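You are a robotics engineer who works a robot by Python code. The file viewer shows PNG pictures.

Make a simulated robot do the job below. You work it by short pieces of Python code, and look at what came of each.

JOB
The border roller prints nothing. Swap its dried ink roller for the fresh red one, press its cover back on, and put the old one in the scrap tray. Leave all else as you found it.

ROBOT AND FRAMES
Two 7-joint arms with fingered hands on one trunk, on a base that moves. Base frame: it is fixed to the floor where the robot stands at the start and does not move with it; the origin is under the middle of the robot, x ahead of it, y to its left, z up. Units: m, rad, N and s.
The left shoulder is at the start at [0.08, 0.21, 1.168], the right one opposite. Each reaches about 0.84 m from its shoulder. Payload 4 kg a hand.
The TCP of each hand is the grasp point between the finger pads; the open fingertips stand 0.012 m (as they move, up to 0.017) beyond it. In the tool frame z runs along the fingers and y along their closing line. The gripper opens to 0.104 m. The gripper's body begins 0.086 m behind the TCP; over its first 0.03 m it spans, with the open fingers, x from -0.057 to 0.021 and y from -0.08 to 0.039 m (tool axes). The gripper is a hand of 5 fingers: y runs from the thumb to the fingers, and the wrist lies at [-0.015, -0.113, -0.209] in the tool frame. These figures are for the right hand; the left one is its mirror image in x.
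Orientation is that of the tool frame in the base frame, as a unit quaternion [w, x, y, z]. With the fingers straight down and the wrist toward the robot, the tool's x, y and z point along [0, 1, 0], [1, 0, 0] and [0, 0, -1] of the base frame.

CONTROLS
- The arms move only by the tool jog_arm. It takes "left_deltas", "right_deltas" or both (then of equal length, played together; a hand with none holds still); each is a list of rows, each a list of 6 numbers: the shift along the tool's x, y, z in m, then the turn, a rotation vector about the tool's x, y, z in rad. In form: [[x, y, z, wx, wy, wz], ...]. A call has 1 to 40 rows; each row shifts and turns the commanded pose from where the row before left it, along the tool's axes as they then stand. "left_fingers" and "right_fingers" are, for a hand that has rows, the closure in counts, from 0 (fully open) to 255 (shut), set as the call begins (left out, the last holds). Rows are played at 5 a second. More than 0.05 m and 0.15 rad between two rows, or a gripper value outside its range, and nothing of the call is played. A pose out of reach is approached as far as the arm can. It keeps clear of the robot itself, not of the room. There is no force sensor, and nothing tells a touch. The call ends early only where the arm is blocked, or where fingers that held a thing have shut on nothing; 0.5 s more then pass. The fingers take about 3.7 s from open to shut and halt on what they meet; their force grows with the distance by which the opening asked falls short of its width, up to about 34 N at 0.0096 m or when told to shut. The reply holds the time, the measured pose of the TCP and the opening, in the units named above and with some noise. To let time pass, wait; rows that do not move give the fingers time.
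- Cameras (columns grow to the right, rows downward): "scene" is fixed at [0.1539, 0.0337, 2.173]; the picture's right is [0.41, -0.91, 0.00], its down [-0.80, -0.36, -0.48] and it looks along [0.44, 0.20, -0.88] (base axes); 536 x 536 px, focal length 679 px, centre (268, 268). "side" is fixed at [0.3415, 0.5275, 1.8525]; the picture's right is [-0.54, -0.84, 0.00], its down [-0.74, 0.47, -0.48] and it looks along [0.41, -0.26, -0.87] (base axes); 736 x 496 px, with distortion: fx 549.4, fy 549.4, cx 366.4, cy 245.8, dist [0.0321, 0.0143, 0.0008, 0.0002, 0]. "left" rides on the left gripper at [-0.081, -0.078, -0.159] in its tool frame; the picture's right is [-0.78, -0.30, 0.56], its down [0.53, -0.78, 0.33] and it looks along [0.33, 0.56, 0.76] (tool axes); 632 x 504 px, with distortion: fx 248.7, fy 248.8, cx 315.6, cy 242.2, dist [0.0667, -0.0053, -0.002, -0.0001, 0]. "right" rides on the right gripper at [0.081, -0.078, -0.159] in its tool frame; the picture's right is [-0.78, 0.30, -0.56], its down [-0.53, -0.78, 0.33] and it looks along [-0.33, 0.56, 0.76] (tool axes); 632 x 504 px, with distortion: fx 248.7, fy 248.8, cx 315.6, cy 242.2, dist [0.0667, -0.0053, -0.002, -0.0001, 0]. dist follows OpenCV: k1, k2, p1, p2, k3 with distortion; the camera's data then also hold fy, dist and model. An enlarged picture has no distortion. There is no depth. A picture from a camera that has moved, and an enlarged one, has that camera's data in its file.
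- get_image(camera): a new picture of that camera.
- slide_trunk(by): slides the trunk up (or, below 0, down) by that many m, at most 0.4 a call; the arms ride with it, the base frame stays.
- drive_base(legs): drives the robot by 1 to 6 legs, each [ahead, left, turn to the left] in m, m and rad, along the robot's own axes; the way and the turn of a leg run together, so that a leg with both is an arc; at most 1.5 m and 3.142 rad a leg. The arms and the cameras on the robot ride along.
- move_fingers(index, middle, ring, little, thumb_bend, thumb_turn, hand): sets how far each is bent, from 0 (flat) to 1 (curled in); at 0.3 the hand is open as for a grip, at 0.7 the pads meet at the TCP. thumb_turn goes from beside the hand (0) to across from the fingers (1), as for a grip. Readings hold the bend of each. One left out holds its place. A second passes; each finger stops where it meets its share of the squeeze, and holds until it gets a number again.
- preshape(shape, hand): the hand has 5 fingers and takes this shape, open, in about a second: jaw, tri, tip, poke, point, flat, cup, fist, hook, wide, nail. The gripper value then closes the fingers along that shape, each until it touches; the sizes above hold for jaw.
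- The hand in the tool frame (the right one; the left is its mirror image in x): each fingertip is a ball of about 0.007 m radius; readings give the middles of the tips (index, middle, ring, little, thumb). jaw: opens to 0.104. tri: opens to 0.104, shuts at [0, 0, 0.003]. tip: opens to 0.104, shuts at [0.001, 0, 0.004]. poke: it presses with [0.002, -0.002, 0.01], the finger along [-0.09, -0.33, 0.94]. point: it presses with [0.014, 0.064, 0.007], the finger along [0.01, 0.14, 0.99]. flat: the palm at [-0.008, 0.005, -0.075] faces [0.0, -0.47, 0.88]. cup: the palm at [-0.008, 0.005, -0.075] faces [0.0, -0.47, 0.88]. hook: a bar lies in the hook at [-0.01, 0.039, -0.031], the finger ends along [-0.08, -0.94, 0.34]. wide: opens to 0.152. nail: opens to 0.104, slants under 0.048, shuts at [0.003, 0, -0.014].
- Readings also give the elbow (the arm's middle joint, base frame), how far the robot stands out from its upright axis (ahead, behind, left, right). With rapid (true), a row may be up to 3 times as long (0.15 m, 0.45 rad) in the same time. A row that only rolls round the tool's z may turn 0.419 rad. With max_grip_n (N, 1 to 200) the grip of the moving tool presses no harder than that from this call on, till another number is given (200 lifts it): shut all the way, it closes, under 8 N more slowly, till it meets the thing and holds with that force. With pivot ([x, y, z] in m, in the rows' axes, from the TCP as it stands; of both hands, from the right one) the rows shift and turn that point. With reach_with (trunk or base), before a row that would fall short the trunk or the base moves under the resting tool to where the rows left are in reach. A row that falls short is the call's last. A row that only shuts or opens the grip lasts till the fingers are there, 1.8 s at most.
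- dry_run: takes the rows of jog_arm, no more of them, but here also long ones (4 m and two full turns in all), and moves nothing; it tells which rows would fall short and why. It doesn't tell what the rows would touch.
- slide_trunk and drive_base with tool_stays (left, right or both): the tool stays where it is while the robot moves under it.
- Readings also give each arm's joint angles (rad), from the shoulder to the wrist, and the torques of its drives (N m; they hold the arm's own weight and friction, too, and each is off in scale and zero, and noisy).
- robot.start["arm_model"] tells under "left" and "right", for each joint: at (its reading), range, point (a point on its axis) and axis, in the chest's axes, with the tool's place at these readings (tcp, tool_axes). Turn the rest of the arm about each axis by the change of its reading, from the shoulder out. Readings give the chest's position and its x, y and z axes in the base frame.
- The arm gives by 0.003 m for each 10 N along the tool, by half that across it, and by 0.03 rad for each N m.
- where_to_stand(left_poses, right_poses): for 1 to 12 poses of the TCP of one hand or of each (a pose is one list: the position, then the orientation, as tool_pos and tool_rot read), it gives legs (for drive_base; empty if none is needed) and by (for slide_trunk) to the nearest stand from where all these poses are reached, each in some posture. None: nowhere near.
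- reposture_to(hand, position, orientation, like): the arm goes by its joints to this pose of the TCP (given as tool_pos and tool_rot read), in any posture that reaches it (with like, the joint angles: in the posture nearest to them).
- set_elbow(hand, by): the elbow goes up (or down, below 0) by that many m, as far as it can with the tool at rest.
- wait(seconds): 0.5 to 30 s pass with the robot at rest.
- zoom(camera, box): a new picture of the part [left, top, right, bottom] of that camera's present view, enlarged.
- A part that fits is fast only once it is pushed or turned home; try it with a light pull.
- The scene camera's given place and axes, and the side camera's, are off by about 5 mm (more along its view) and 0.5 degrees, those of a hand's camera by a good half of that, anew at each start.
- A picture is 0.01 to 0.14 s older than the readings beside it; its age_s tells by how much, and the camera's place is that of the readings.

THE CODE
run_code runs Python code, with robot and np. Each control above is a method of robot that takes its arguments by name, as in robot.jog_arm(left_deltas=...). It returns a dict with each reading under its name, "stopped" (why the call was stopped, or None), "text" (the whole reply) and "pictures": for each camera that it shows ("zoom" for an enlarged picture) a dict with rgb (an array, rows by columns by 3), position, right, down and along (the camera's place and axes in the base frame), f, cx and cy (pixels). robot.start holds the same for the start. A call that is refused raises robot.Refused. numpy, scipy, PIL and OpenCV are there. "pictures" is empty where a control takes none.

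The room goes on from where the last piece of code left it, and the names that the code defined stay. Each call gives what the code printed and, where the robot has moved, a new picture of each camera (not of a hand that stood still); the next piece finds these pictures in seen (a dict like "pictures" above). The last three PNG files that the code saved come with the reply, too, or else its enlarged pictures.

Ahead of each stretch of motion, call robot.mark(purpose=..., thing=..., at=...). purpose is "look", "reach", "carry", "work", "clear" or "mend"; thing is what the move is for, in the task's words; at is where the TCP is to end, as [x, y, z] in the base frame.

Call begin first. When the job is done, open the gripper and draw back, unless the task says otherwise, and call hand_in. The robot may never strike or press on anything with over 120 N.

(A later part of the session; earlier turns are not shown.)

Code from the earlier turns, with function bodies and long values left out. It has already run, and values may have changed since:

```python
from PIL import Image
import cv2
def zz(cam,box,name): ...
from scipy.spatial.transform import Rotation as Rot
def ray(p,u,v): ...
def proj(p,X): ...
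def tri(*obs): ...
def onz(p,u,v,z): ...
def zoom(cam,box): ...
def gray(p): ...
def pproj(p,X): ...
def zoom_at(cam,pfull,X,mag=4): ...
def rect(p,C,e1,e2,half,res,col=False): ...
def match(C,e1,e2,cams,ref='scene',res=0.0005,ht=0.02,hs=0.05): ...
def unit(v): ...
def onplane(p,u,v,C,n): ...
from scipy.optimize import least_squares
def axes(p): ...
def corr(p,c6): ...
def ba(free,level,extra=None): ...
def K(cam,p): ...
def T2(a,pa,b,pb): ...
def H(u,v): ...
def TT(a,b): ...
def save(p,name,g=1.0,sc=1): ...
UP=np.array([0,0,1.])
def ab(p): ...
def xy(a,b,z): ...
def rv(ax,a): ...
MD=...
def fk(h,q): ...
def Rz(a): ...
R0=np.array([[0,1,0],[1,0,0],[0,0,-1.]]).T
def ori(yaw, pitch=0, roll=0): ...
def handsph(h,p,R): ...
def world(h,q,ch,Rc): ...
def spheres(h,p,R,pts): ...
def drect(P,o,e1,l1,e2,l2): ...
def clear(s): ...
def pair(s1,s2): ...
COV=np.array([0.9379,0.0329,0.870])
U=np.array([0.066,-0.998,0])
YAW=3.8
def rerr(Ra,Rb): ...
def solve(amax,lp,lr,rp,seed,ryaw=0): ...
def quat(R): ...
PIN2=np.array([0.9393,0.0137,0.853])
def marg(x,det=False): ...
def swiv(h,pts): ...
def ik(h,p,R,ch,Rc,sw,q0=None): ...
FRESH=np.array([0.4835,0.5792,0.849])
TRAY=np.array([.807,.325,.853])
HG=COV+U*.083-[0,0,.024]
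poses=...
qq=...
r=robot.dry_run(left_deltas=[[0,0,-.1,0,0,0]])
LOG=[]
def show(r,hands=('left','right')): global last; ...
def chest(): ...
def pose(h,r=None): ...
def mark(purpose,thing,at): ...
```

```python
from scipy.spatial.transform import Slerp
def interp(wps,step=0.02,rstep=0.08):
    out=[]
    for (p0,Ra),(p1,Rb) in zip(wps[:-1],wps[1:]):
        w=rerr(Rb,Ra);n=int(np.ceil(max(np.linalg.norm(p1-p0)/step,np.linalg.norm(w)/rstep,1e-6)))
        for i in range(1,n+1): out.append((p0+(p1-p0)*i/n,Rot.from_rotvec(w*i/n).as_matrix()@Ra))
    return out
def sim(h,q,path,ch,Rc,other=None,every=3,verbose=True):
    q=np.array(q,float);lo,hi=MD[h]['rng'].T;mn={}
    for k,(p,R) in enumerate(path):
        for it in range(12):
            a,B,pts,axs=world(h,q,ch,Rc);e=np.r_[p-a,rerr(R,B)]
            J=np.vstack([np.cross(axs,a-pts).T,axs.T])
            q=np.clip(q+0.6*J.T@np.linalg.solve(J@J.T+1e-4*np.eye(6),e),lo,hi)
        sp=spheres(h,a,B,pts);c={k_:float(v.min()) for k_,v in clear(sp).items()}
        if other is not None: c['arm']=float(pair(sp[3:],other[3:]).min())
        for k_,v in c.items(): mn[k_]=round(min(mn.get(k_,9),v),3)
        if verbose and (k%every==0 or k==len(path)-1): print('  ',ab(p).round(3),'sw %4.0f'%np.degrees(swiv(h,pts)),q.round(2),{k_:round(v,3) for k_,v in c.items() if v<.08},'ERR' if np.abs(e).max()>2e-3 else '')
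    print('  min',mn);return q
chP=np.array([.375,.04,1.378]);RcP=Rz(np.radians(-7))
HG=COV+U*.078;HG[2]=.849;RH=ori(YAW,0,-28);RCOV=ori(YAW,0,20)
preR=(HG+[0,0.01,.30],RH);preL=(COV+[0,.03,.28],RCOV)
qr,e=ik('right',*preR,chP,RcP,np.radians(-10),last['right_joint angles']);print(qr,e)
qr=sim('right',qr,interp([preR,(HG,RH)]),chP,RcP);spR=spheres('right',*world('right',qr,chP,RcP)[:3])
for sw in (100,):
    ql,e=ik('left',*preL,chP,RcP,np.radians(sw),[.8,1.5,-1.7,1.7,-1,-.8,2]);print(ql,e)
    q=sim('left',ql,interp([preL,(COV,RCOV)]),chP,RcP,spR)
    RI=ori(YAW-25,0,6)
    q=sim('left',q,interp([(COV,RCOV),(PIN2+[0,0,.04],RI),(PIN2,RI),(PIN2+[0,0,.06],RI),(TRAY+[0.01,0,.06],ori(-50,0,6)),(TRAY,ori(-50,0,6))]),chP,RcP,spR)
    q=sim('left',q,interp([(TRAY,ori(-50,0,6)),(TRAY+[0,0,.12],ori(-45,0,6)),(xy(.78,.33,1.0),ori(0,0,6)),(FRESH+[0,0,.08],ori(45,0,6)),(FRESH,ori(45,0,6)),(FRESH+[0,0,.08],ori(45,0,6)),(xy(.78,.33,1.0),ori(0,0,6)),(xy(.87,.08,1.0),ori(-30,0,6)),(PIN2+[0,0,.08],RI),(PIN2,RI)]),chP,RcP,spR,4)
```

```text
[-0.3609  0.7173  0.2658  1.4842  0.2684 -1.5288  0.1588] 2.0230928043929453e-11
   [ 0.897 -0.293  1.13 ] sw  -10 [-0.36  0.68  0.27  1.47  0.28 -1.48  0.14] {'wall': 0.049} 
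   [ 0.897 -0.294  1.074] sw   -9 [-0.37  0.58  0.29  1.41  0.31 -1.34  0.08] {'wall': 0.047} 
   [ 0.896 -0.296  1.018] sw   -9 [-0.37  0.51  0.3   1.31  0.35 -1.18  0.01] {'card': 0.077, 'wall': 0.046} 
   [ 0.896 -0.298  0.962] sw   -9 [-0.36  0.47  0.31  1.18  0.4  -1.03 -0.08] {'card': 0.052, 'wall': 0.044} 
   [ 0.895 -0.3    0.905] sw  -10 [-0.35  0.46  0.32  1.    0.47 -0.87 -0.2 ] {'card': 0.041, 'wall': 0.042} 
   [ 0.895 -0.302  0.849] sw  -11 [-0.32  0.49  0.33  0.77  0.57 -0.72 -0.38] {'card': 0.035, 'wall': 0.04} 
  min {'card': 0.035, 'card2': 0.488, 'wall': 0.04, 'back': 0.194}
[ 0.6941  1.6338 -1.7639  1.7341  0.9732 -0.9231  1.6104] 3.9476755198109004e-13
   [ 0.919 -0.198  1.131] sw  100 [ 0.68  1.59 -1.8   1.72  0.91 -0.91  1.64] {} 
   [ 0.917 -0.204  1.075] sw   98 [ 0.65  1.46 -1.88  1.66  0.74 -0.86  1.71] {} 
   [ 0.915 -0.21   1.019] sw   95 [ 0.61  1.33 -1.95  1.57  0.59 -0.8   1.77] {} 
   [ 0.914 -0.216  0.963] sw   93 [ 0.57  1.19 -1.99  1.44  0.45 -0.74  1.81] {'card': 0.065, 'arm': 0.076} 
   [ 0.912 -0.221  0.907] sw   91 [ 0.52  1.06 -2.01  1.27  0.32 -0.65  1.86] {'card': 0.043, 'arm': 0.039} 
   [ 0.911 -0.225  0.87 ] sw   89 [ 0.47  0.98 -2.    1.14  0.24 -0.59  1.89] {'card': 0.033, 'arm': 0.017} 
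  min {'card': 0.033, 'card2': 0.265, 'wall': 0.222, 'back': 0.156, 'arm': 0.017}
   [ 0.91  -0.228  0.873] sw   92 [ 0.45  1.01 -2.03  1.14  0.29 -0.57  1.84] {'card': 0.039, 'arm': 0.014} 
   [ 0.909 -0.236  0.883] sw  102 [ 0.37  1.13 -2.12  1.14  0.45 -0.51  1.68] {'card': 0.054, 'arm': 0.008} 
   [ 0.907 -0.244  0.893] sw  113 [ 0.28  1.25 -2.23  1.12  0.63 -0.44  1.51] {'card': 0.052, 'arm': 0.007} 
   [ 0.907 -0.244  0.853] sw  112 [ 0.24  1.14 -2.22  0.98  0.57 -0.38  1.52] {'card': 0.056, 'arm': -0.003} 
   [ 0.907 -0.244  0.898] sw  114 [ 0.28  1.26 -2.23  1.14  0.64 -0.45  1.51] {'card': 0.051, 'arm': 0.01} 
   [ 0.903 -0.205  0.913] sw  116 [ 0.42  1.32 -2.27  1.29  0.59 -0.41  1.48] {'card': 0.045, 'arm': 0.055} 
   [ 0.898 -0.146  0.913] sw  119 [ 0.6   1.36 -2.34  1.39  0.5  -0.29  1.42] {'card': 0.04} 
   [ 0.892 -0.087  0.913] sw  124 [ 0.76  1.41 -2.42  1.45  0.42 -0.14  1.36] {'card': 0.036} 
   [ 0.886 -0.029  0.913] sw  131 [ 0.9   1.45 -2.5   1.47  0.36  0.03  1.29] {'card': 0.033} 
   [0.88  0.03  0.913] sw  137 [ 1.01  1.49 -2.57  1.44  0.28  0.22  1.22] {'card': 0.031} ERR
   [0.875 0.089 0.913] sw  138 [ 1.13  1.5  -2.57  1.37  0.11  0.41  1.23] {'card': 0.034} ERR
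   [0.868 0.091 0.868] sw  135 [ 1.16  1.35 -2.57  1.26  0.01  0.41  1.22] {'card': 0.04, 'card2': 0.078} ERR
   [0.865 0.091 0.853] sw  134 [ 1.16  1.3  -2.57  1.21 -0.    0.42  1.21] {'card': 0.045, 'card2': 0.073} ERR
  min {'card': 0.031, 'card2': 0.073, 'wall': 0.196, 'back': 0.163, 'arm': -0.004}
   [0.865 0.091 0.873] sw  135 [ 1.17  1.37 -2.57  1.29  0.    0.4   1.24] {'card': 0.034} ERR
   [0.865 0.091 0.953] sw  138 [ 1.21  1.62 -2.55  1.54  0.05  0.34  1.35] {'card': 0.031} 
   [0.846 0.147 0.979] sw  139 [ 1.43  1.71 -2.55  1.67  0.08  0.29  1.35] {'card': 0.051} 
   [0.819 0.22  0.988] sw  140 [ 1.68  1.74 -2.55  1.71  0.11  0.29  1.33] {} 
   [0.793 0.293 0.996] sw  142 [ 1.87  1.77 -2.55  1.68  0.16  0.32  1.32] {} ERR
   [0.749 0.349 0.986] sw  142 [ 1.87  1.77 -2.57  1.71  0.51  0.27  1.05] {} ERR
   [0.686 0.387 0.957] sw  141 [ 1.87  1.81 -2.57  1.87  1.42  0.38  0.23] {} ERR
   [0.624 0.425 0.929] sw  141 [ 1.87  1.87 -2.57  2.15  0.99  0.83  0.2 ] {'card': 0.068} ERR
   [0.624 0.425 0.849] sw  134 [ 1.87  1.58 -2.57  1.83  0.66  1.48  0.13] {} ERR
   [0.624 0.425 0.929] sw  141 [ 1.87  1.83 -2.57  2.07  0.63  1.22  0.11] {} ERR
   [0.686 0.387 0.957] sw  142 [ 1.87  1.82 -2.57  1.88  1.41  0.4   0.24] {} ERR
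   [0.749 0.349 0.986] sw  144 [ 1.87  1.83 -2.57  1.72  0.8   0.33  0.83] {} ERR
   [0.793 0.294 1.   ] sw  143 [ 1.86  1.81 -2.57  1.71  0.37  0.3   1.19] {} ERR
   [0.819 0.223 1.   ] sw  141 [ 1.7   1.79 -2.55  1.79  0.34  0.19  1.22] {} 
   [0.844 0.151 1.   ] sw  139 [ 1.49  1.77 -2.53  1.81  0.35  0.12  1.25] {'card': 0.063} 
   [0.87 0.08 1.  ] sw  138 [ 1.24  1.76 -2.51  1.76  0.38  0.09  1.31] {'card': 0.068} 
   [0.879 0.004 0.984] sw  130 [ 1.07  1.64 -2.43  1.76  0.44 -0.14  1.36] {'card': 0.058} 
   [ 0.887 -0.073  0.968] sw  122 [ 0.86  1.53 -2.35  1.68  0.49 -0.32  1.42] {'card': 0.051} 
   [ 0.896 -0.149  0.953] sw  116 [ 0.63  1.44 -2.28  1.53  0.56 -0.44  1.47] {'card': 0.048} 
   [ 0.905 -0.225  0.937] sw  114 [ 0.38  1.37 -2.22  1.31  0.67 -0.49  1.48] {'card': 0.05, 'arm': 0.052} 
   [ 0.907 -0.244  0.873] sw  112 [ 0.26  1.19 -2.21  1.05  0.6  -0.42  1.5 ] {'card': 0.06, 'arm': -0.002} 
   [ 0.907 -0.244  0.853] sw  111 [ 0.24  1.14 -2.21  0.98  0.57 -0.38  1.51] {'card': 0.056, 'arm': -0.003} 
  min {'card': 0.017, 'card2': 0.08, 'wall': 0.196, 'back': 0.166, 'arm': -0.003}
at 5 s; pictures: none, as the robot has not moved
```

```python
CMD={h:(np.mean([r[h+'_tool_pos'] for r in LOG],0),R0.copy()) for h in('left','right')}
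def rows(h,path):
    p,R=CMD[h];out=[]
    for p1,R1 in path:
        out.append([float(v) for v in np.r_[R.T@(p1-p),Rot.from_matrix(R.T@R1).as_rotvec()]]);p,R=p1,R1
    return out
def jog(left=None,right=None,dry=False,**kw):
    n=max(len(left or []),len(right or []));a={}
    for h,pa in(('left',left),('right',right)):
        if pa: a[h+'_deltas']=rows(h,pa)+[[0.]*6]*(n-len(pa))
    if dry:
        r=robot.dry_run(**a);print(r['text']);return r
    r=robot.jog_arm(**a,**kw)
    for h,pa in(('left',left),('right',right)):
        if pa: CMD[h]=(pa[-1][0].copy(),pa[-1][1].copy())
    hs=[h for h in('left','right') if h+'_deltas' in a];show(r,hs)
    for h in hs:
        p,R=pose(h);print('   err',h,(1000*(p-CMD[h][0])).round(1),np.degrees(rerr(R,CMD[h][1])).round(2),'tips',[r[h+'_fingertips'][i] for i in(0,1,4)])
    ex=[l for l in r['text'].split('\n') if not l.startswith(('t:','left_','right_','trunk travel','robot x','stands out','chest'))]
    if ex: print('   TEXT',ex)
    return r
def to(h,*wps,step=0.03,rstep=0.1): return interp([CMD[h],*wps],step,rstep)
def repost(h,p,R,q):
    r=robot.reposture_to(hand=h,position=[float(v) for v in p],orientation=quat(R),like=[float(v) for v in q]);CMD[h]=(p.copy(),R.copy());show(r,[h])
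    a,B=pose(h);print('   err',(1000*(a-p)).round(1),np.degrees(rerr(B,R)).round(2));return r
RCOV=ori(YAW,0,25);preL=(COV+[0,.03,.28],RCOV)
def rel(pr): # pose at the planned stand -> same arm posture at the present stand
    return (RcP.T@(pr[0]-chP)+np.array([0.002,0,1.378]),RcP.T@pr[1])
ql,e=ik('left',*preL,chP,RcP,np.radians(112),ql);print(ql,e)
q0=np.array(last['left_joint angles']);ch,Rc=chest()
spR0=spheres('right',*world('right',np.array(last['right_joint angles']),ch,Rc)[:3])
ok=True
for t in np.linspace(0,1,9):
    w=world('left',q0+(ql-q0)*t,ch,Rc);sp=spheres('left',*w[:3]);c=min(clear(sp)['card'].min(),pair(sp,spR0).min());print(w[0],round(c,3));ok&=c>.04
if ok:
    mark('reach','cover',rel(preL)[0]);repost('left',*rel(preL),ql)
    mark('reach','border roller handle',rel(preR)[0]);jog(right=to('right',rel(preR)),right_fingers=125)
```

```text
[ 0.7006  1.774  -1.9222  1.7516  0.9913 -0.6897  1.7785] 3.030385664626323e-11
[0.4508 0.2192 1.1755] 0.215
[0.5054 0.1641 1.2398] 0.195
[0.5323 0.1018 1.2923] 0.167
[0.5387 0.0415 1.3192] 0.145
[ 0.5351 -0.0054  1.3155] 0.122
[ 0.5315 -0.0287  1.285 ] 0.101
[ 0.5339 -0.0215  1.2385] 0.085
[0.5436 0.0188 1.1889] 0.102
[0.5579 0.0905 1.1488] 0.137
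t 9.2 stopped None chest [0.0033, 0.0009, 1.3775] base [-0.0, 0.0028, -0.002]
left [0.5575, 0.0896, 1.1499] w 0.0978 q [0.733, 1.7, -1.847, 1.773, 0.955, -0.764, 1.733] sw 106 {'card': 0.141, 'card2': 0.478, 'wall': 0.39, 'back': 0.52} 
   tq [0.06, 12.16, 5.53, -0.01, -0.53, 0.34, -0.04] bend [0.31, 0.93, 0.95, 0.96, 0.3, 0.97]
   err [-0.4 -1.7 -0.1] [-0.1  -0.07  0.19]
t 11.3 stopped None chest [0.0043, 0.0013, 1.3783] base [-0.0, 0.0028, -0.002]
right [0.5758, -0.0057, 1.1488] w 0.0524 q [-0.347, 0.712, 0.239, 1.503, 0.276, -1.541, 0.176] sw -9 {'card': 0.153, 'card2': 0.584, 'wall': 0.166, 'back': 0.536} 
   tq [-0.28, 10.95, -0.39, 5.21, 0.53, 0.92, -0.07] bend [0.49, 0.5, 0.95, 0.96, 0.5, 1.0]
   err right [ 0.9 -0.5 -0.2] [-0.24  0.12  0.02] tips [[0.0092, 0.0336, 0.0034], [-0.0086, 0.0334, 0.0048], [0.0006, -0.0337, 0.0036]]
   TEXT ["right joints allow a turn about the tool's z of: [2.269, -1.92]"]
at 11 s; pictures: scene, right, left, side
```

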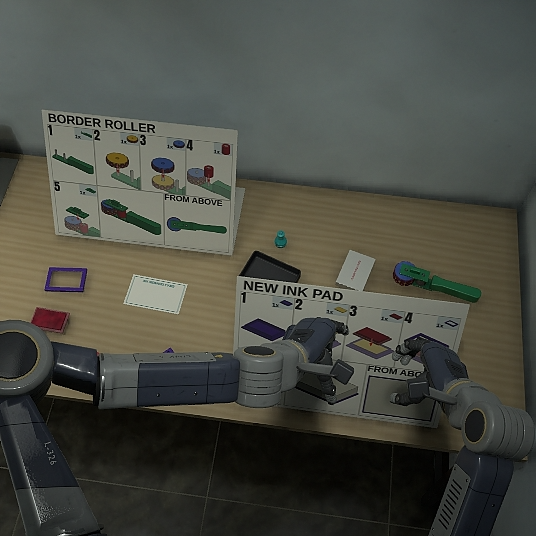

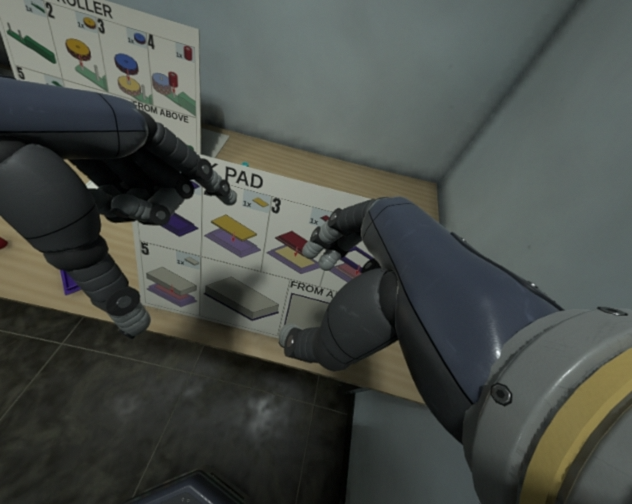

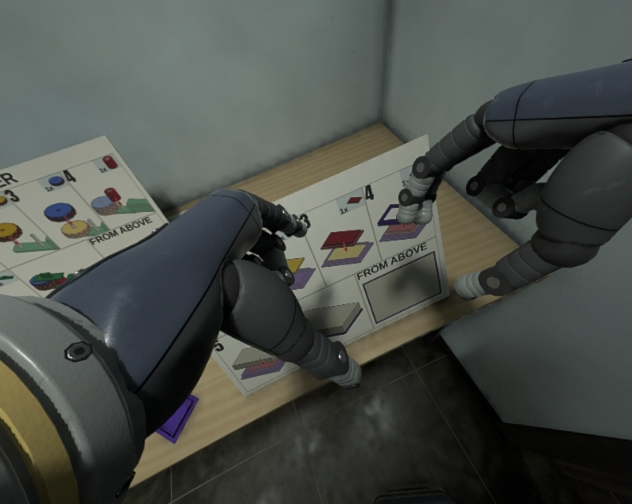

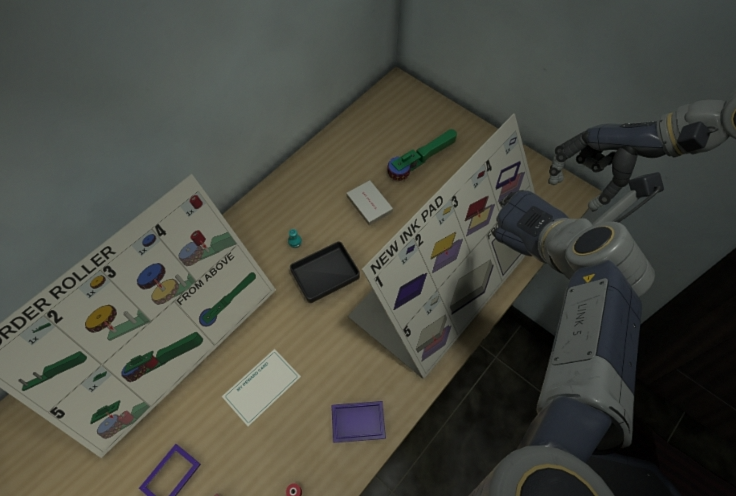

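```python
def drive(legs):
    b0=np.array(last['robot x, y, heading']);r=robot.drive_base(legs=legs);b1=np.array(r['robot x, y, heading']);Rd=Rz(b1[2]-b0[2])
    for h in CMD: CMD[h]=(Rd@(CMD[h][0]-[*b0[:2],0])+[*b1[:2],0],Rd@CMD[h][1])
    show(r)
    for h in CMD: p,R=pose(h);print(h,CMD[h][0],(1000*(p-CMD[h][0])).round(1),np.degrees(rerr(R,CMD[h][1])).round(2))
mark('reach','border roller',preL[0])
drive([[0.235,0.04,-0.12]])
```

```text
t 13.5 stopped None chest [0.2392, 0.0262, 1.3785] base [0.2383, 0.0242, -0.118]
left [0.7998, 0.0515, 1.1524] w 0.0978 q [0.737, 1.702, -1.845, 1.778, 0.953, -0.766, 1.735] sw 106 {'card': 0.098, 'card2': 0.384, 'wall': 0.295, 'back': 0.294} 
   tq [-0.14, 11.33, 5.06, -0.62, -0.55, 0.5, -0.06] bend [0.31, 0.93, 0.95, 0.96, 0.3, 0.97]
right [0.8053, -0.0478, 1.1514] w 0.0525 q [-0.346, 0.709, 0.239, 1.508, 0.279, -1.539, 0.175] sw -9 {'card': 0.083, 'card2': 0.547, 'wall': 0.076, 'back': 0.332} 
   tq [0.03, 11.67, -0.48, 4.64, 0.43, 0.92, -0.09] bend [0.49, 0.5, 0.95, 0.96, 0.5, 1.0]
left [0.8027 0.0476 1.15  ] [-2.9  3.9  2.4] [-0.23 -0.35 -0.1 ]
right [ 0.8085 -0.0502  1.149 ] [-3.2  2.4  2.4] [-0.16 -0.   -0.14]
at 14 s; pictures: scene, right, left, side
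```

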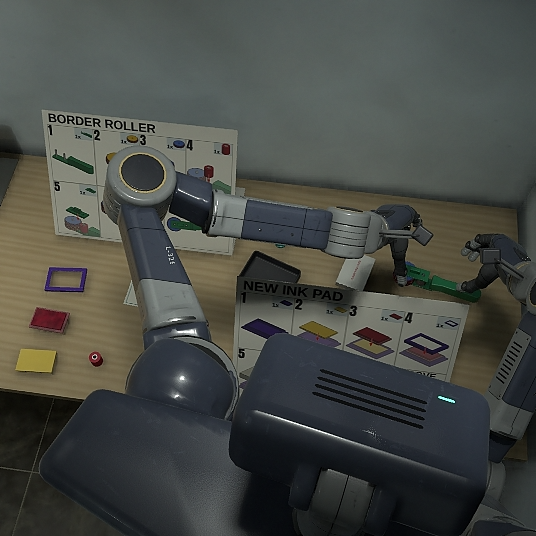

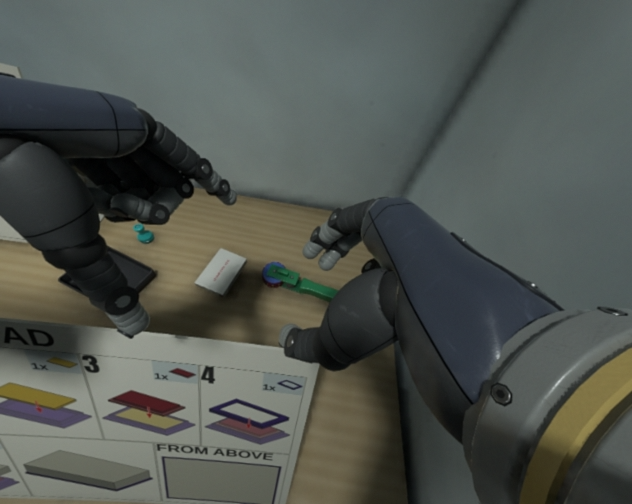

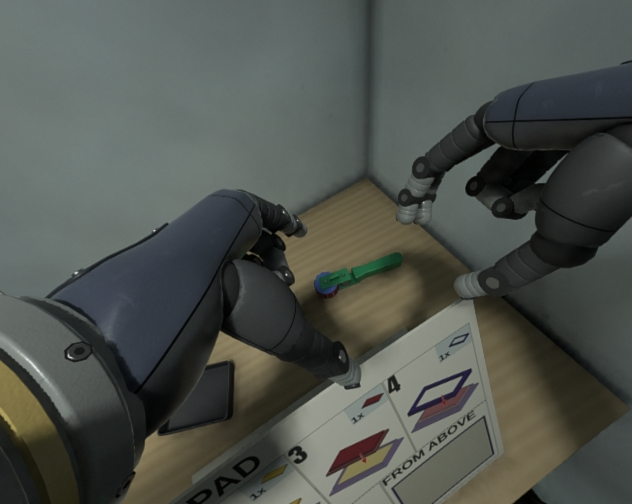

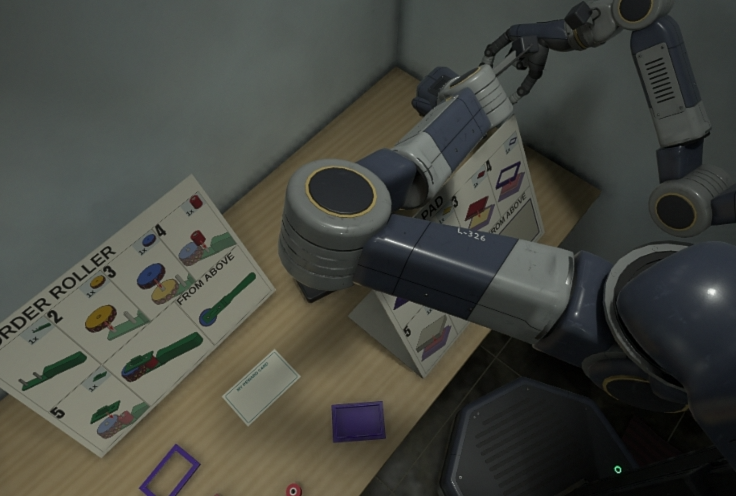

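```python
p=zoom('side',[420,283,736,496]);pk=K('side',p);im=(255*(p['rgb']/255.)**.45).astype(np.uint8).copy()
b=np.array(last['robot x, y, heading']);Rb=Rz(b[2])
for z,col in((.25,(255,255,0)),(.81,(255,0,0))):
    for dx in(0,.05,.1,.15):
        u=pproj(pk,np.array([[*b[:2],z]])+np.array([[dx,-.1,0],[dx,.1,0]])@Rb.T).astype(int);cv2.line(im,tuple(u[0]),tuple(u[1]),col,1)
save(im,'a',1,1.5)
def zc_(cam,X,mag=6):
    full=robot.get_image(camera=cam)['pictures'][cam];return zoom_at(cam,K(cam,full),X,mag)
L1=zc_('left',COV);R1=zc_('right',COV);save(L1,'b',.7,2);save(R1,'c',.7,2)
print(L1['age_s'])
```

```text
0.088
at 16 s; pictures: a.png, b.png, c.png
```

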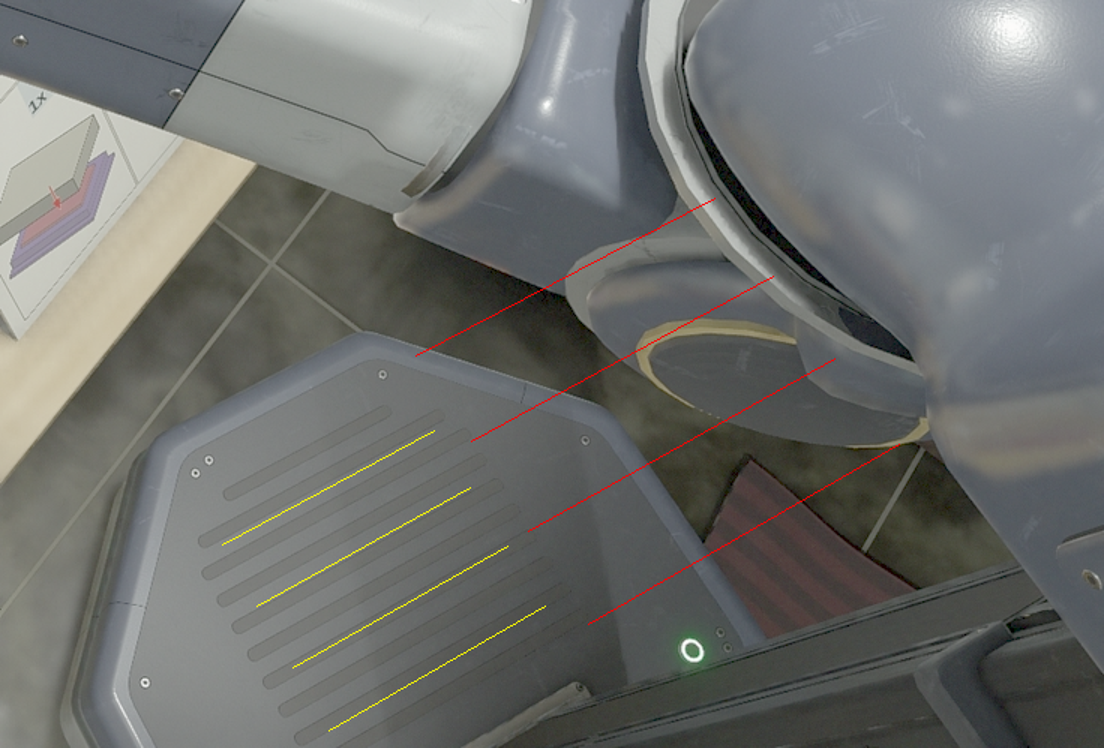

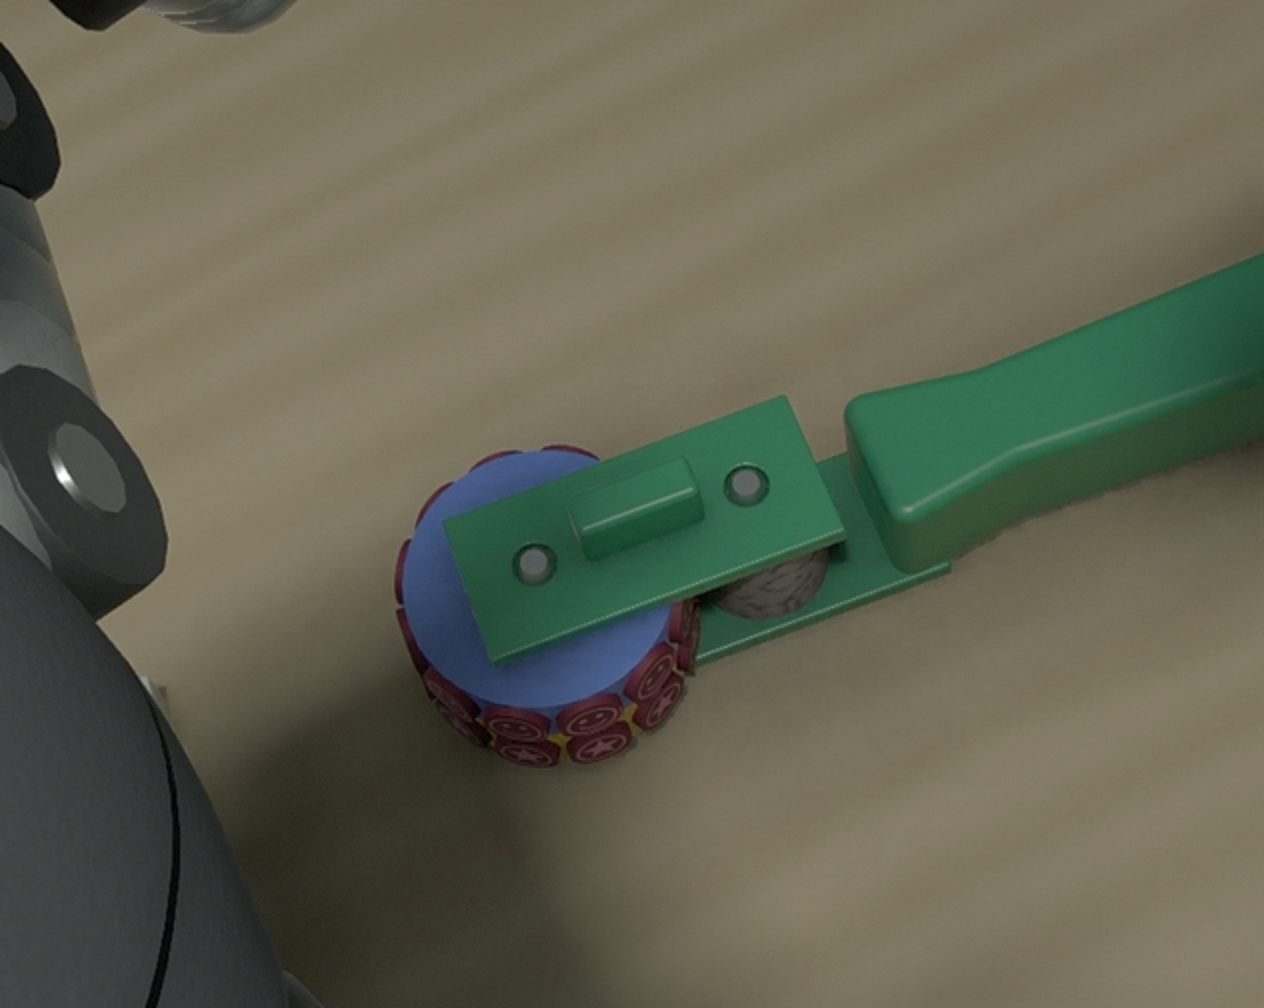

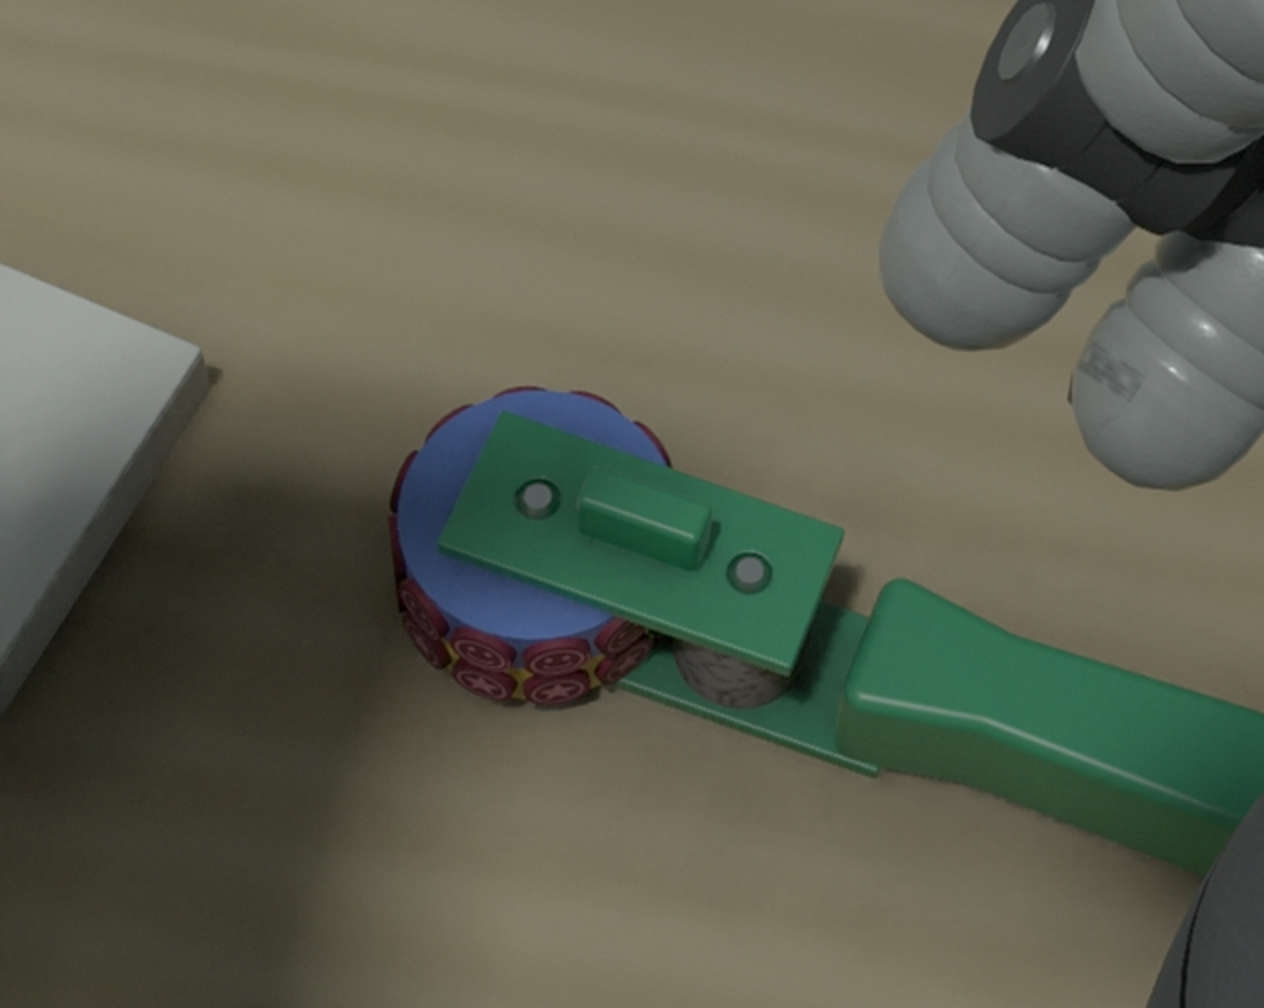

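```python
for cam,p,uv in(('left',L1,[(533,562),(745,483)]),('right',R1,[(538,496),(750,570)])):
    print(cam,[onz(K(cam,p),*H(*u),.8601) for u in uv])
poses={'cov':('left',COV,RCOV),'ink':('left',PIN2,ori(YAW-20,0,15)),'tray':('left',TRAY,ori(-45,0,15)),'fresh':('left',FRESH,ori(70,0,6)),'hand':('right',HG,RH),'prehand':('right',*preR)}
for bx,by,hd in [(.375,.04,-7),(.41,.06,-7),(.45,.07,-7),(.43,.06,0)]:
    ch=np.array([bx,by,1.378]);Rc=Rz(np.radians(hd));print('stand',bx,by,hd,ab(ch))
    for n,(h,p,R) in poses.items():
        o=[]
        for sw in ((0,45,70,90,110) if h=='left' else (-30,-10,10)):
            q,e=ik(h,p,R,ch,Rc,np.radians(sw),[.8,1,-np.radians(sw),1,.5,-.6,.5] if h=='left' else [-.3,.6,.3,1,.4,-1,0]);w=world(h,q,ch,Rc);c=clear(spheres(h,*w[:3]))
            o.append('%d:%.3f%s'%(sw,min(v.min() for v in c.values()),'!' if e>1e-3 else ''))
            if sw==(-10 if h=='right' else 90 if n!='fresh' else 0): qq=q
        print('  ',n,o,qq.round(2))
```

```text
left [array([0.9376, 0.0523, 0.8601]), array([0.9404, 0.0139, 0.8601])]
right [array([0.9383, 0.0494, 0.8601]), array([0.941 , 0.0108, 0.8601])]
stand 0.375 0.04 -7 [ 0.3716 -0.0643  1.378 ]
   cov ['0:-0.041', '45:-0.028', '70:0.009', '90:0.032', '110:0.043'] [ 0.52  0.97 -2.03  1.14  0.17 -0.49  2.  ]
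   ink ['0:-0.033', '45:-0.015', '70:0.023', '90:0.047', '110:0.060'] [ 0.39  0.97 -1.94  0.97  0.61 -0.36  1.23]
   tray ['0:-0.004', '45:0.059', '70:0.059', '90:0.059', '110:0.059'] [ 1.43  0.97 -2.01  1.09  2.02 -0.8  -1.22]
   fresh ['0:0.121', '45:0.171', '70:0.171', '90:0.154!', '110:0.155!'] [ 1.87 -0.08  0.09  1.5   0.53 -0.98 -0.77]
   hand ['-30:0.026', '-10:0.035', '10:0.040'] [-0.3   0.49  0.29  0.77  0.59 -0.71 -0.37]
   prehand ['-30:0.050', '-10:0.050', '10:0.050'] [-0.36  0.72  0.27  1.48  0.27 -1.53  0.16]
stand 0.41 0.06 -7 [ 0.4108 -0.0546  1.378 ]
   cov ['0:-0.035', '45:-0.020', '70:0.025', '90:0.044', '110:0.051'] [ 0.5   0.96 -2.09  1.24  0.07 -0.59  2.15]
   ink ['0:-0.041', '45:-0.019', '70:0.039', '90:0.061', '110:0.071'] [ 0.39  0.96 -2.    1.09  0.39 -0.44  1.5 ]
   tray ['0:-0.007', '45:0.059', '70:0.059', '90:0.059', '110:0.059'] [ 1.56  0.96 -2.1   1.25  1.93 -0.73 -1.15]
   fresh ['0:0.086', '45:0.171', '70:0.171', '90:0.143!', '110:0.143!'] [ 1.87 -0.11  0.22  1.52  0.6  -1.04 -0.91]
   hand ['-30:0.019', '-10:0.030', '10:0.040'] [-0.34  0.36  0.37  0.95  0.59 -0.79 -0.39]
   prehand ['-30:0.050', '-10:0.050', '10:0.050'] [-0.35  0.63  0.3   1.64  0.3  -1.61  0.14]
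stand 0.45 0.07 -7 [ 0.452 -0.056  1.378]
   cov ['0:-0.029', '45:-0.006', '70:0.042', '90:0.052', '110:0.052'] [ 0.5   0.96 -2.17  1.35 -0.02 -0.71  2.28]
   ink ['0:-0.034', '45:-0.013', '70:0.057', '90:0.074', '110:0.077'] [ 0.41  0.96 -2.08  1.22  0.22 -0.54  1.71]
   tray ['0:-0.015', '45:0.005!', '70:0.059', '90:0.059', '110:0.059'] [ 1.71  0.96 -2.2   1.38  1.84 -0.7  -1.12]
   fresh ['0:0.046', '45:0.171', '70:0.171', '90:0.107!', '110:0.107!'] [ 1.87 -0.07  0.38  1.49  0.64 -1.13 -1.05]
   hand ['-30:0.012', '-10:0.026', '10:0.040'] [-0.5   0.23  0.56  1.12  0.6  -0.84 -0.41]
   prehand ['-30:0.050', '-10:0.050', '10:0.050'] [-0.38  0.54  0.34  1.81  0.32 -1.69  0.14]
stand 0.43 0.06 0 [ 0.43   -0.0601  1.378 ]
   cov ['0:-0.033', '45:-0.019', '70:0.026', '90:0.044', '110:0.050'] [ 0.33  0.96 -2.06  1.2   0.09 -0.59  2.15]
   ink ['0:-0.041', '45:-0.018', '70:0.039', '90:0.061', '110:0.070'] [ 0.22  0.97 -1.98  1.05  0.42 -0.44  1.49]
   tray ['0:-0.001', '45:0.059', '70:0.059', '90:0.059', '110:0.059'] [ 1.4   0.96 -2.11  1.26  1.92 -0.71 -1.12]
   fresh ['0:0.085', '45:0.171', '70:0.171', '90:0.170!', '110:0.171!'] [ 1.87 -0.15  0.11  1.55  0.59 -1.04 -0.93]
   hand ['-30:0.012', '-10:0.026', '10:0.040'] [-0.43  0.21  0.61  1.15  0.6  -0.84 -0.4 ]
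   prehand ['-30:0.050', '-10:0.050', '10:0.050'] [-0.27  0.52  0.35  1.83  0.32 -1.69  0.15]
at 16 s; pictures: none, as the robot has not moved
```

```python
mark('reach','border roller',[0.972,0.087,1.15])
drive([[0.166,0.056,0.0]])
for h in CMD: CMD[h]=(pose(h)[0]-[0,0,0],CMD[h][1])
ch,Rc=chest()
pr=to('right',(HG+[0.012,0.004,.16],RH),(HG+[0,0,.05],RH));pl=to('left',(COV+[0.01,.025,.17],RCOV),(COV+[0,.012,.07],RCOV))
q=sim('right',last['right_joint angles'],pr,ch,Rc);sim('left',last['left_joint angles'],pl,ch,Rc,spheres('right',*world('right',q,ch,Rc)[:3]))
_=jog(left=pl+interp([pl[-1],(COV,RCOV)]),right=pr+interp([pr[-1],(HG,RH)]),dry=True)
```

```text
t 18.2 stopped None chest [0.4126, 0.063, 1.3788] base [0.4067, 0.0623, -0.116]
left [0.9732, 0.087, 1.1494] w 0.0978 q [0.737, 1.702, -1.845, 1.778, 0.955, -0.766, 1.735] sw 106 {'card': 0.204, 'card2': 0.317, 'wall': 0.283, 'back': 0.118} 
   tq [0.74, 12.31, 5.59, 0.01, -0.7, 0.35, 0.01] bend [0.31, 0.93, 0.95, 0.96, 0.3, 0.97]
right [0.9786, -0.0115, 1.1491] w 0.0525 q [-0.346, 0.707, 0.239, 1.51, 0.279, -1.539, 0.175] sw -9 {'card': 0.095, 'card2': 0.496, 'wall': 0.065, 'back': 0.156} 
   tq [-0.4, 10.81, -0.51, 5.42, 0.44, 0.78, 0.01] bend [0.49, 0.5, 0.95, 0.96, 0.5, 1.0]
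left [0.9711 0.0868 1.15  ] [ 2.1  0.2 -0.6] [-0.16  0.04 -0.3 ]
right [ 0.977 -0.011  1.149] [ 1.6 -0.5  0.1] [-0.17  0.19 -0.38]
   [ 0.932 -0.284  1.121] sw   -9 [-0.34  0.64  0.25  1.5   0.31 -1.47  0.13] {'wall': 0.057} 
   [ 0.913 -0.297  1.037] sw   -8 [-0.32  0.46  0.29  1.45  0.38 -1.28  0.01] {'card': 0.075, 'wall': 0.045} 
   [ 0.901 -0.301  0.954] sw   -7 [-0.32  0.35  0.3   1.3   0.46 -1.07 -0.12] {'card': 0.045, 'wall': 0.04} 
   [ 0.895 -0.302  0.899] sw   -7 [-0.31  0.32  0.31  1.16  0.53 -0.92 -0.24] {'card': 0.037, 'wall': 0.04} 
  min {'card': 0.037, 'card2': 0.497, 'wall': 0.04, 'back': 0.159}
   [ 0.952 -0.188  1.122] sw  104 [ 0.7   1.62 -1.89  1.76  0.84 -0.77  1.8 ] {} 
   [ 0.927 -0.204  1.04 ] sw   98 [ 0.64  1.38 -1.99  1.69  0.52 -0.79  1.94] {} 
   [ 0.918 -0.211  0.965] sw   93 [ 0.6   1.18 -2.05  1.55  0.3  -0.74  2.01] {'card': 0.068, 'arm': 0.066} 
   [ 0.914 -0.214  0.94 ] sw   91 [ 0.59  1.11 -2.06  1.48  0.23 -0.71  2.04] {'card': 0.054, 'arm': 0.051} 
  min {'card': 0.054, 'card2': 0.233, 'wall': 0.25, 'back': 0.122, 'arm': 0.051}
every row is in reach
left fingertips at the last pose, as now bent (base frame): [[0.996, 0.035, 0.869], [0.933, 0.06, 0.909], [0.928, 0.077, 0.91], [0.925, 0.09, 0.911], [0.878, 0.027, 0.869]]
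right fingertips at the last pose, as now bent (base frame): [[0.974, -0.034, 0.851], [0.974, -0.05, 0.842], [0.937, -0.094, 0.887], [0.937, -0.107, 0.888], [0.907, -0.047, 0.847]]
at 18 s; pictures: scene, right, left, side
```

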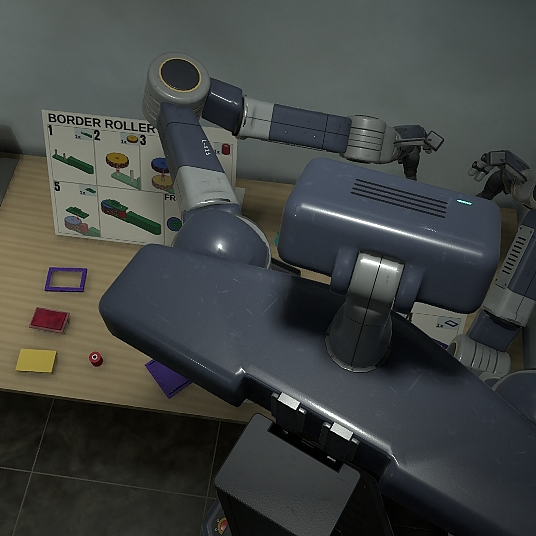

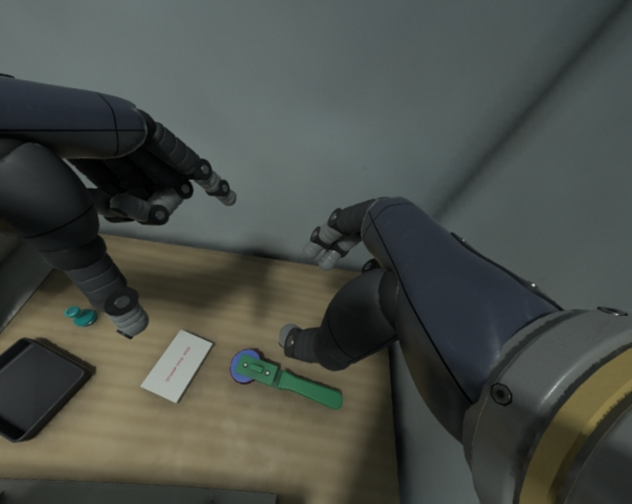

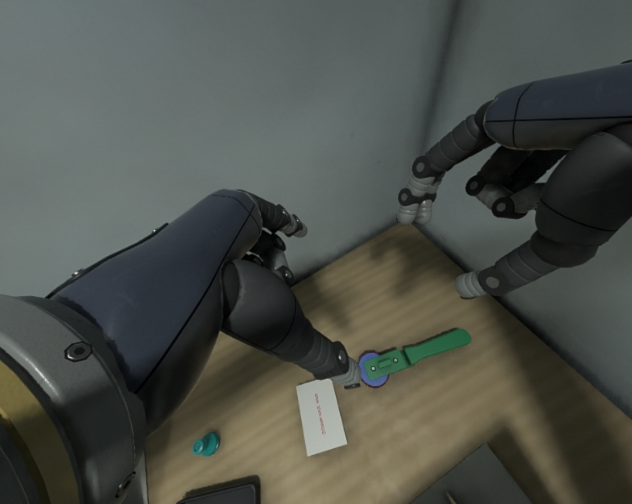

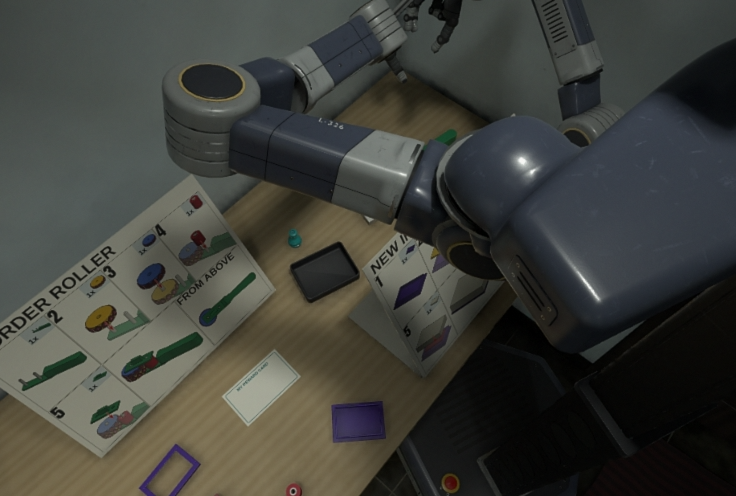

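```python
L2=zc_('left',COV);R2=zc_('right',COV)
for h in CMD: CMD[h]=(CMD[h][0],Rz(np.radians(-.28))@CMD[h][1])
mark('reach','cover and handle of the border roller',COV+[0.005,.02,.14])
pr=to('right',(HG+[0.012,0.004,.18],RH),(HG+[0.005,0.002,.12],RH));pl=to('left',(COV+[0.01,.025,.19],RCOV),(COV+[0.005,.02,.14],RCOV),step=.025)
_=jog(left=pl,right=pr,left_fingers=186)
```

```text
t 23.0 stopped None chest [0.4105, 0.0617, 1.3779] base [0.4065, 0.0623, -0.116]
left [0.9422, 0.0526, 1.0121] w 0.0249 q [0.635, 1.29, -2.011, 1.665, 0.412, -0.792, 1.976] sw 95 {'card': 0.096, 'card2': 0.255, 'wall': 0.257, 'back': 0.157} 
   tq [0.29, 11.72, 4.99, 2.05, -0.68, 0.22, -0.03] bend [0.58, 0.93, 0.95, 0.96, 0.6, 1.0]
right [0.9469, -0.0419, 0.97] w 0.0525 q [-0.319, 0.351, 0.293, 1.368, 0.442, -1.117, -0.087] sw -7 {'card': 0.053, 'card2': 0.504, 'wall': 0.042, 'back': 0.196} 
   tq [-0.54, 8.32, -0.59, 6.49, 0.49, 0.61, -0.01] bend [0.49, 0.5, 0.95, 0.96, 0.5, 1.0]
   err left [-0.7 -0.3  2.1] [-0.18 -0.13  0.13] tips [[0.0002, 0.021, 0.0041], [0.0087, -0.0033, -0.0464], [0.0001, -0.0212, 0.0038]]
   err right [-1.1  1.   1. ] [-0.08 -0.08  0.19] tips [[0.0092, 0.0336, 0.0034], [-0.0086, 0.0334, 0.0048], [0.0006, -0.0337, 0.0036]]
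   TEXT ["left joints allow a turn about the tool's z of: [6.283, -2.269]", "right joints allow a turn about the tool's z of: [2.443, -1.571]"]
at 23 s; pictures: scene, right, left, side, 133_zoom.png, 135_zoom.png
```

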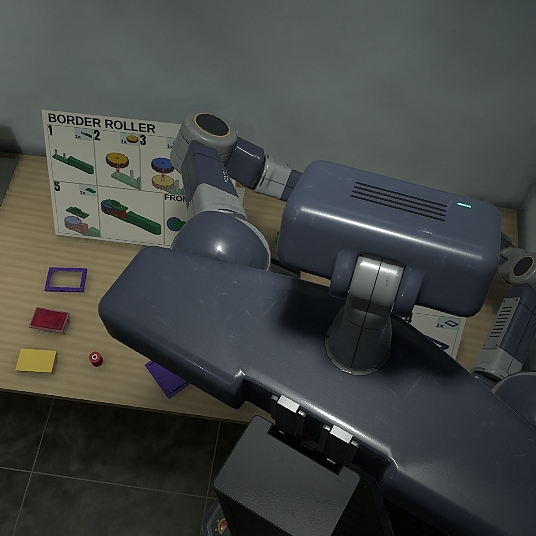

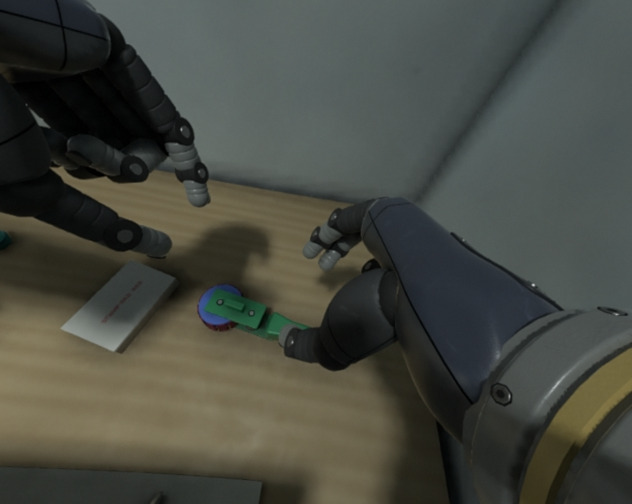

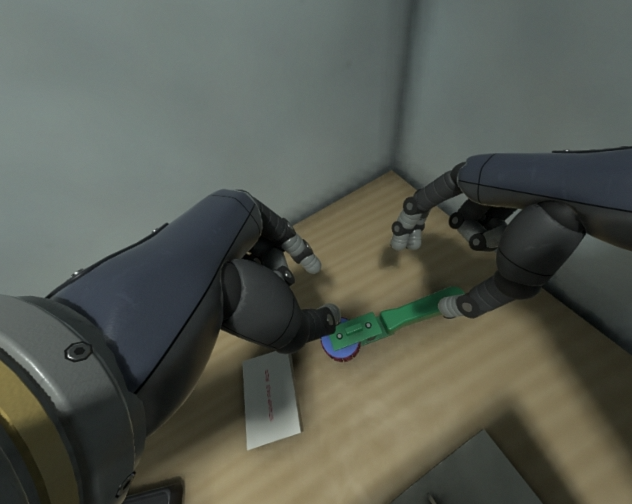

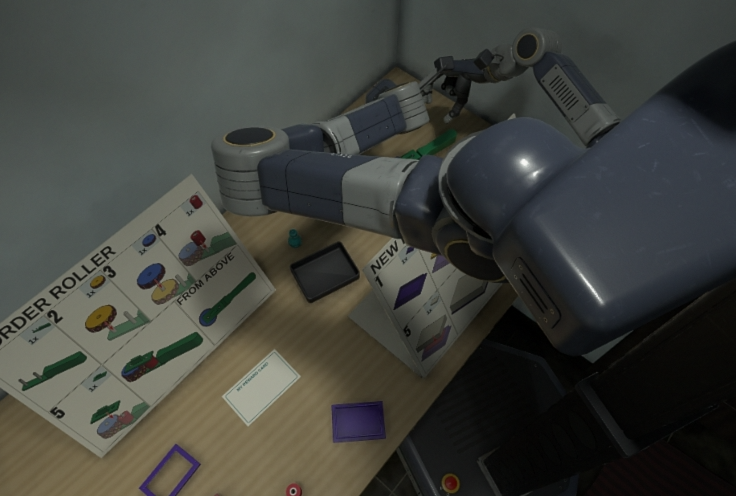

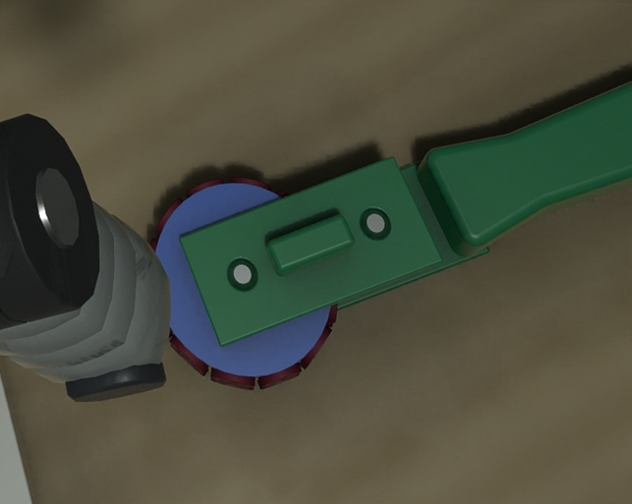

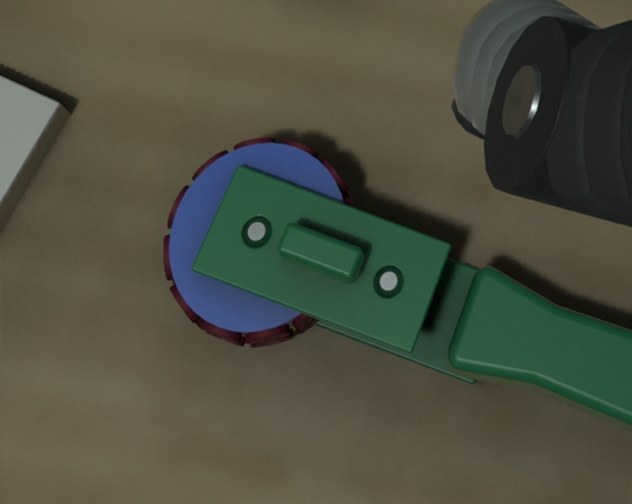

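```python
def tipsW(h):
    p,R=pose(h);return np.array(last[h+'_fingertips'])@R.T+p
V=np.cross(UP,U);V=V if V[0]>0 else -V
def cover_pts(C=np.array([0.9379,0.0329,0.859]),u=U,v=V):
    return np.array([C+u*s_+v*t for s_,t in[(-.0315,.014),(-.0315,-.014),(.0315,-.014),(.0315,.014),(-.01925,0),(.01925,0)]])
def overlay(cam,p,name,pts=None,tips=True,sc=2,g=.7,circ=None):
    pk=K(cam,p);im=cv2.resize((255*(p['rgb']/255.)**g).astype(np.uint8),None,fx=sc,fy=sc,interpolation=cv2.INTER_CUBIC)
    def px(X): return np.round((pproj(pk,X)+.5)*sc-.5).astype(int)
    if tips:
        for h in('left','right'):
            for X in tipsW(h)[[0,1,4]]:
                d=unit(X-pk['position']);a=unit(np.cross(d,UP));b=np.cross(d,a);t=np.linspace(0,6.283,40)[:,None]
                cv2.polylines(im,[px(X+.007*(np.cos(t)*a+np.sin(t)*b)).astype(np.int32)],True,(0,255,255),1)
    if pts is not None:
        for u in px(np.array(pts)): cv2.drawMarker(im,tuple(map(int,u)),(255,255,0),cv2.MARKER_CROSS,12,1)
    for C,r in circ or []:
        t=np.linspace(0,6.283,60);cv2.polylines(im,[px(C+r*np.stack([np.cos(t),np.sin(t),0*t],1)).astype(np.int32)],True,(255,255,0),1)
    Image.fromarray(im).save(name+'.png')
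L3=zc_('left',(COV+pose('left')[0])/2,3.5);R3=zc_('right',(COV+pose('right')[0])/2+[0,0.02,.02],2.4)
overlay('left',L3,'a',cover_pts());overlay('right',R3,'b',cover_pts())
print(L3['position'],seen['left']['position'])
```

```text
[0.8647 0.0408 1.1906] [0.8647 0.0408 1.1906]
at 23 s; pictures: a.png, b.png
```

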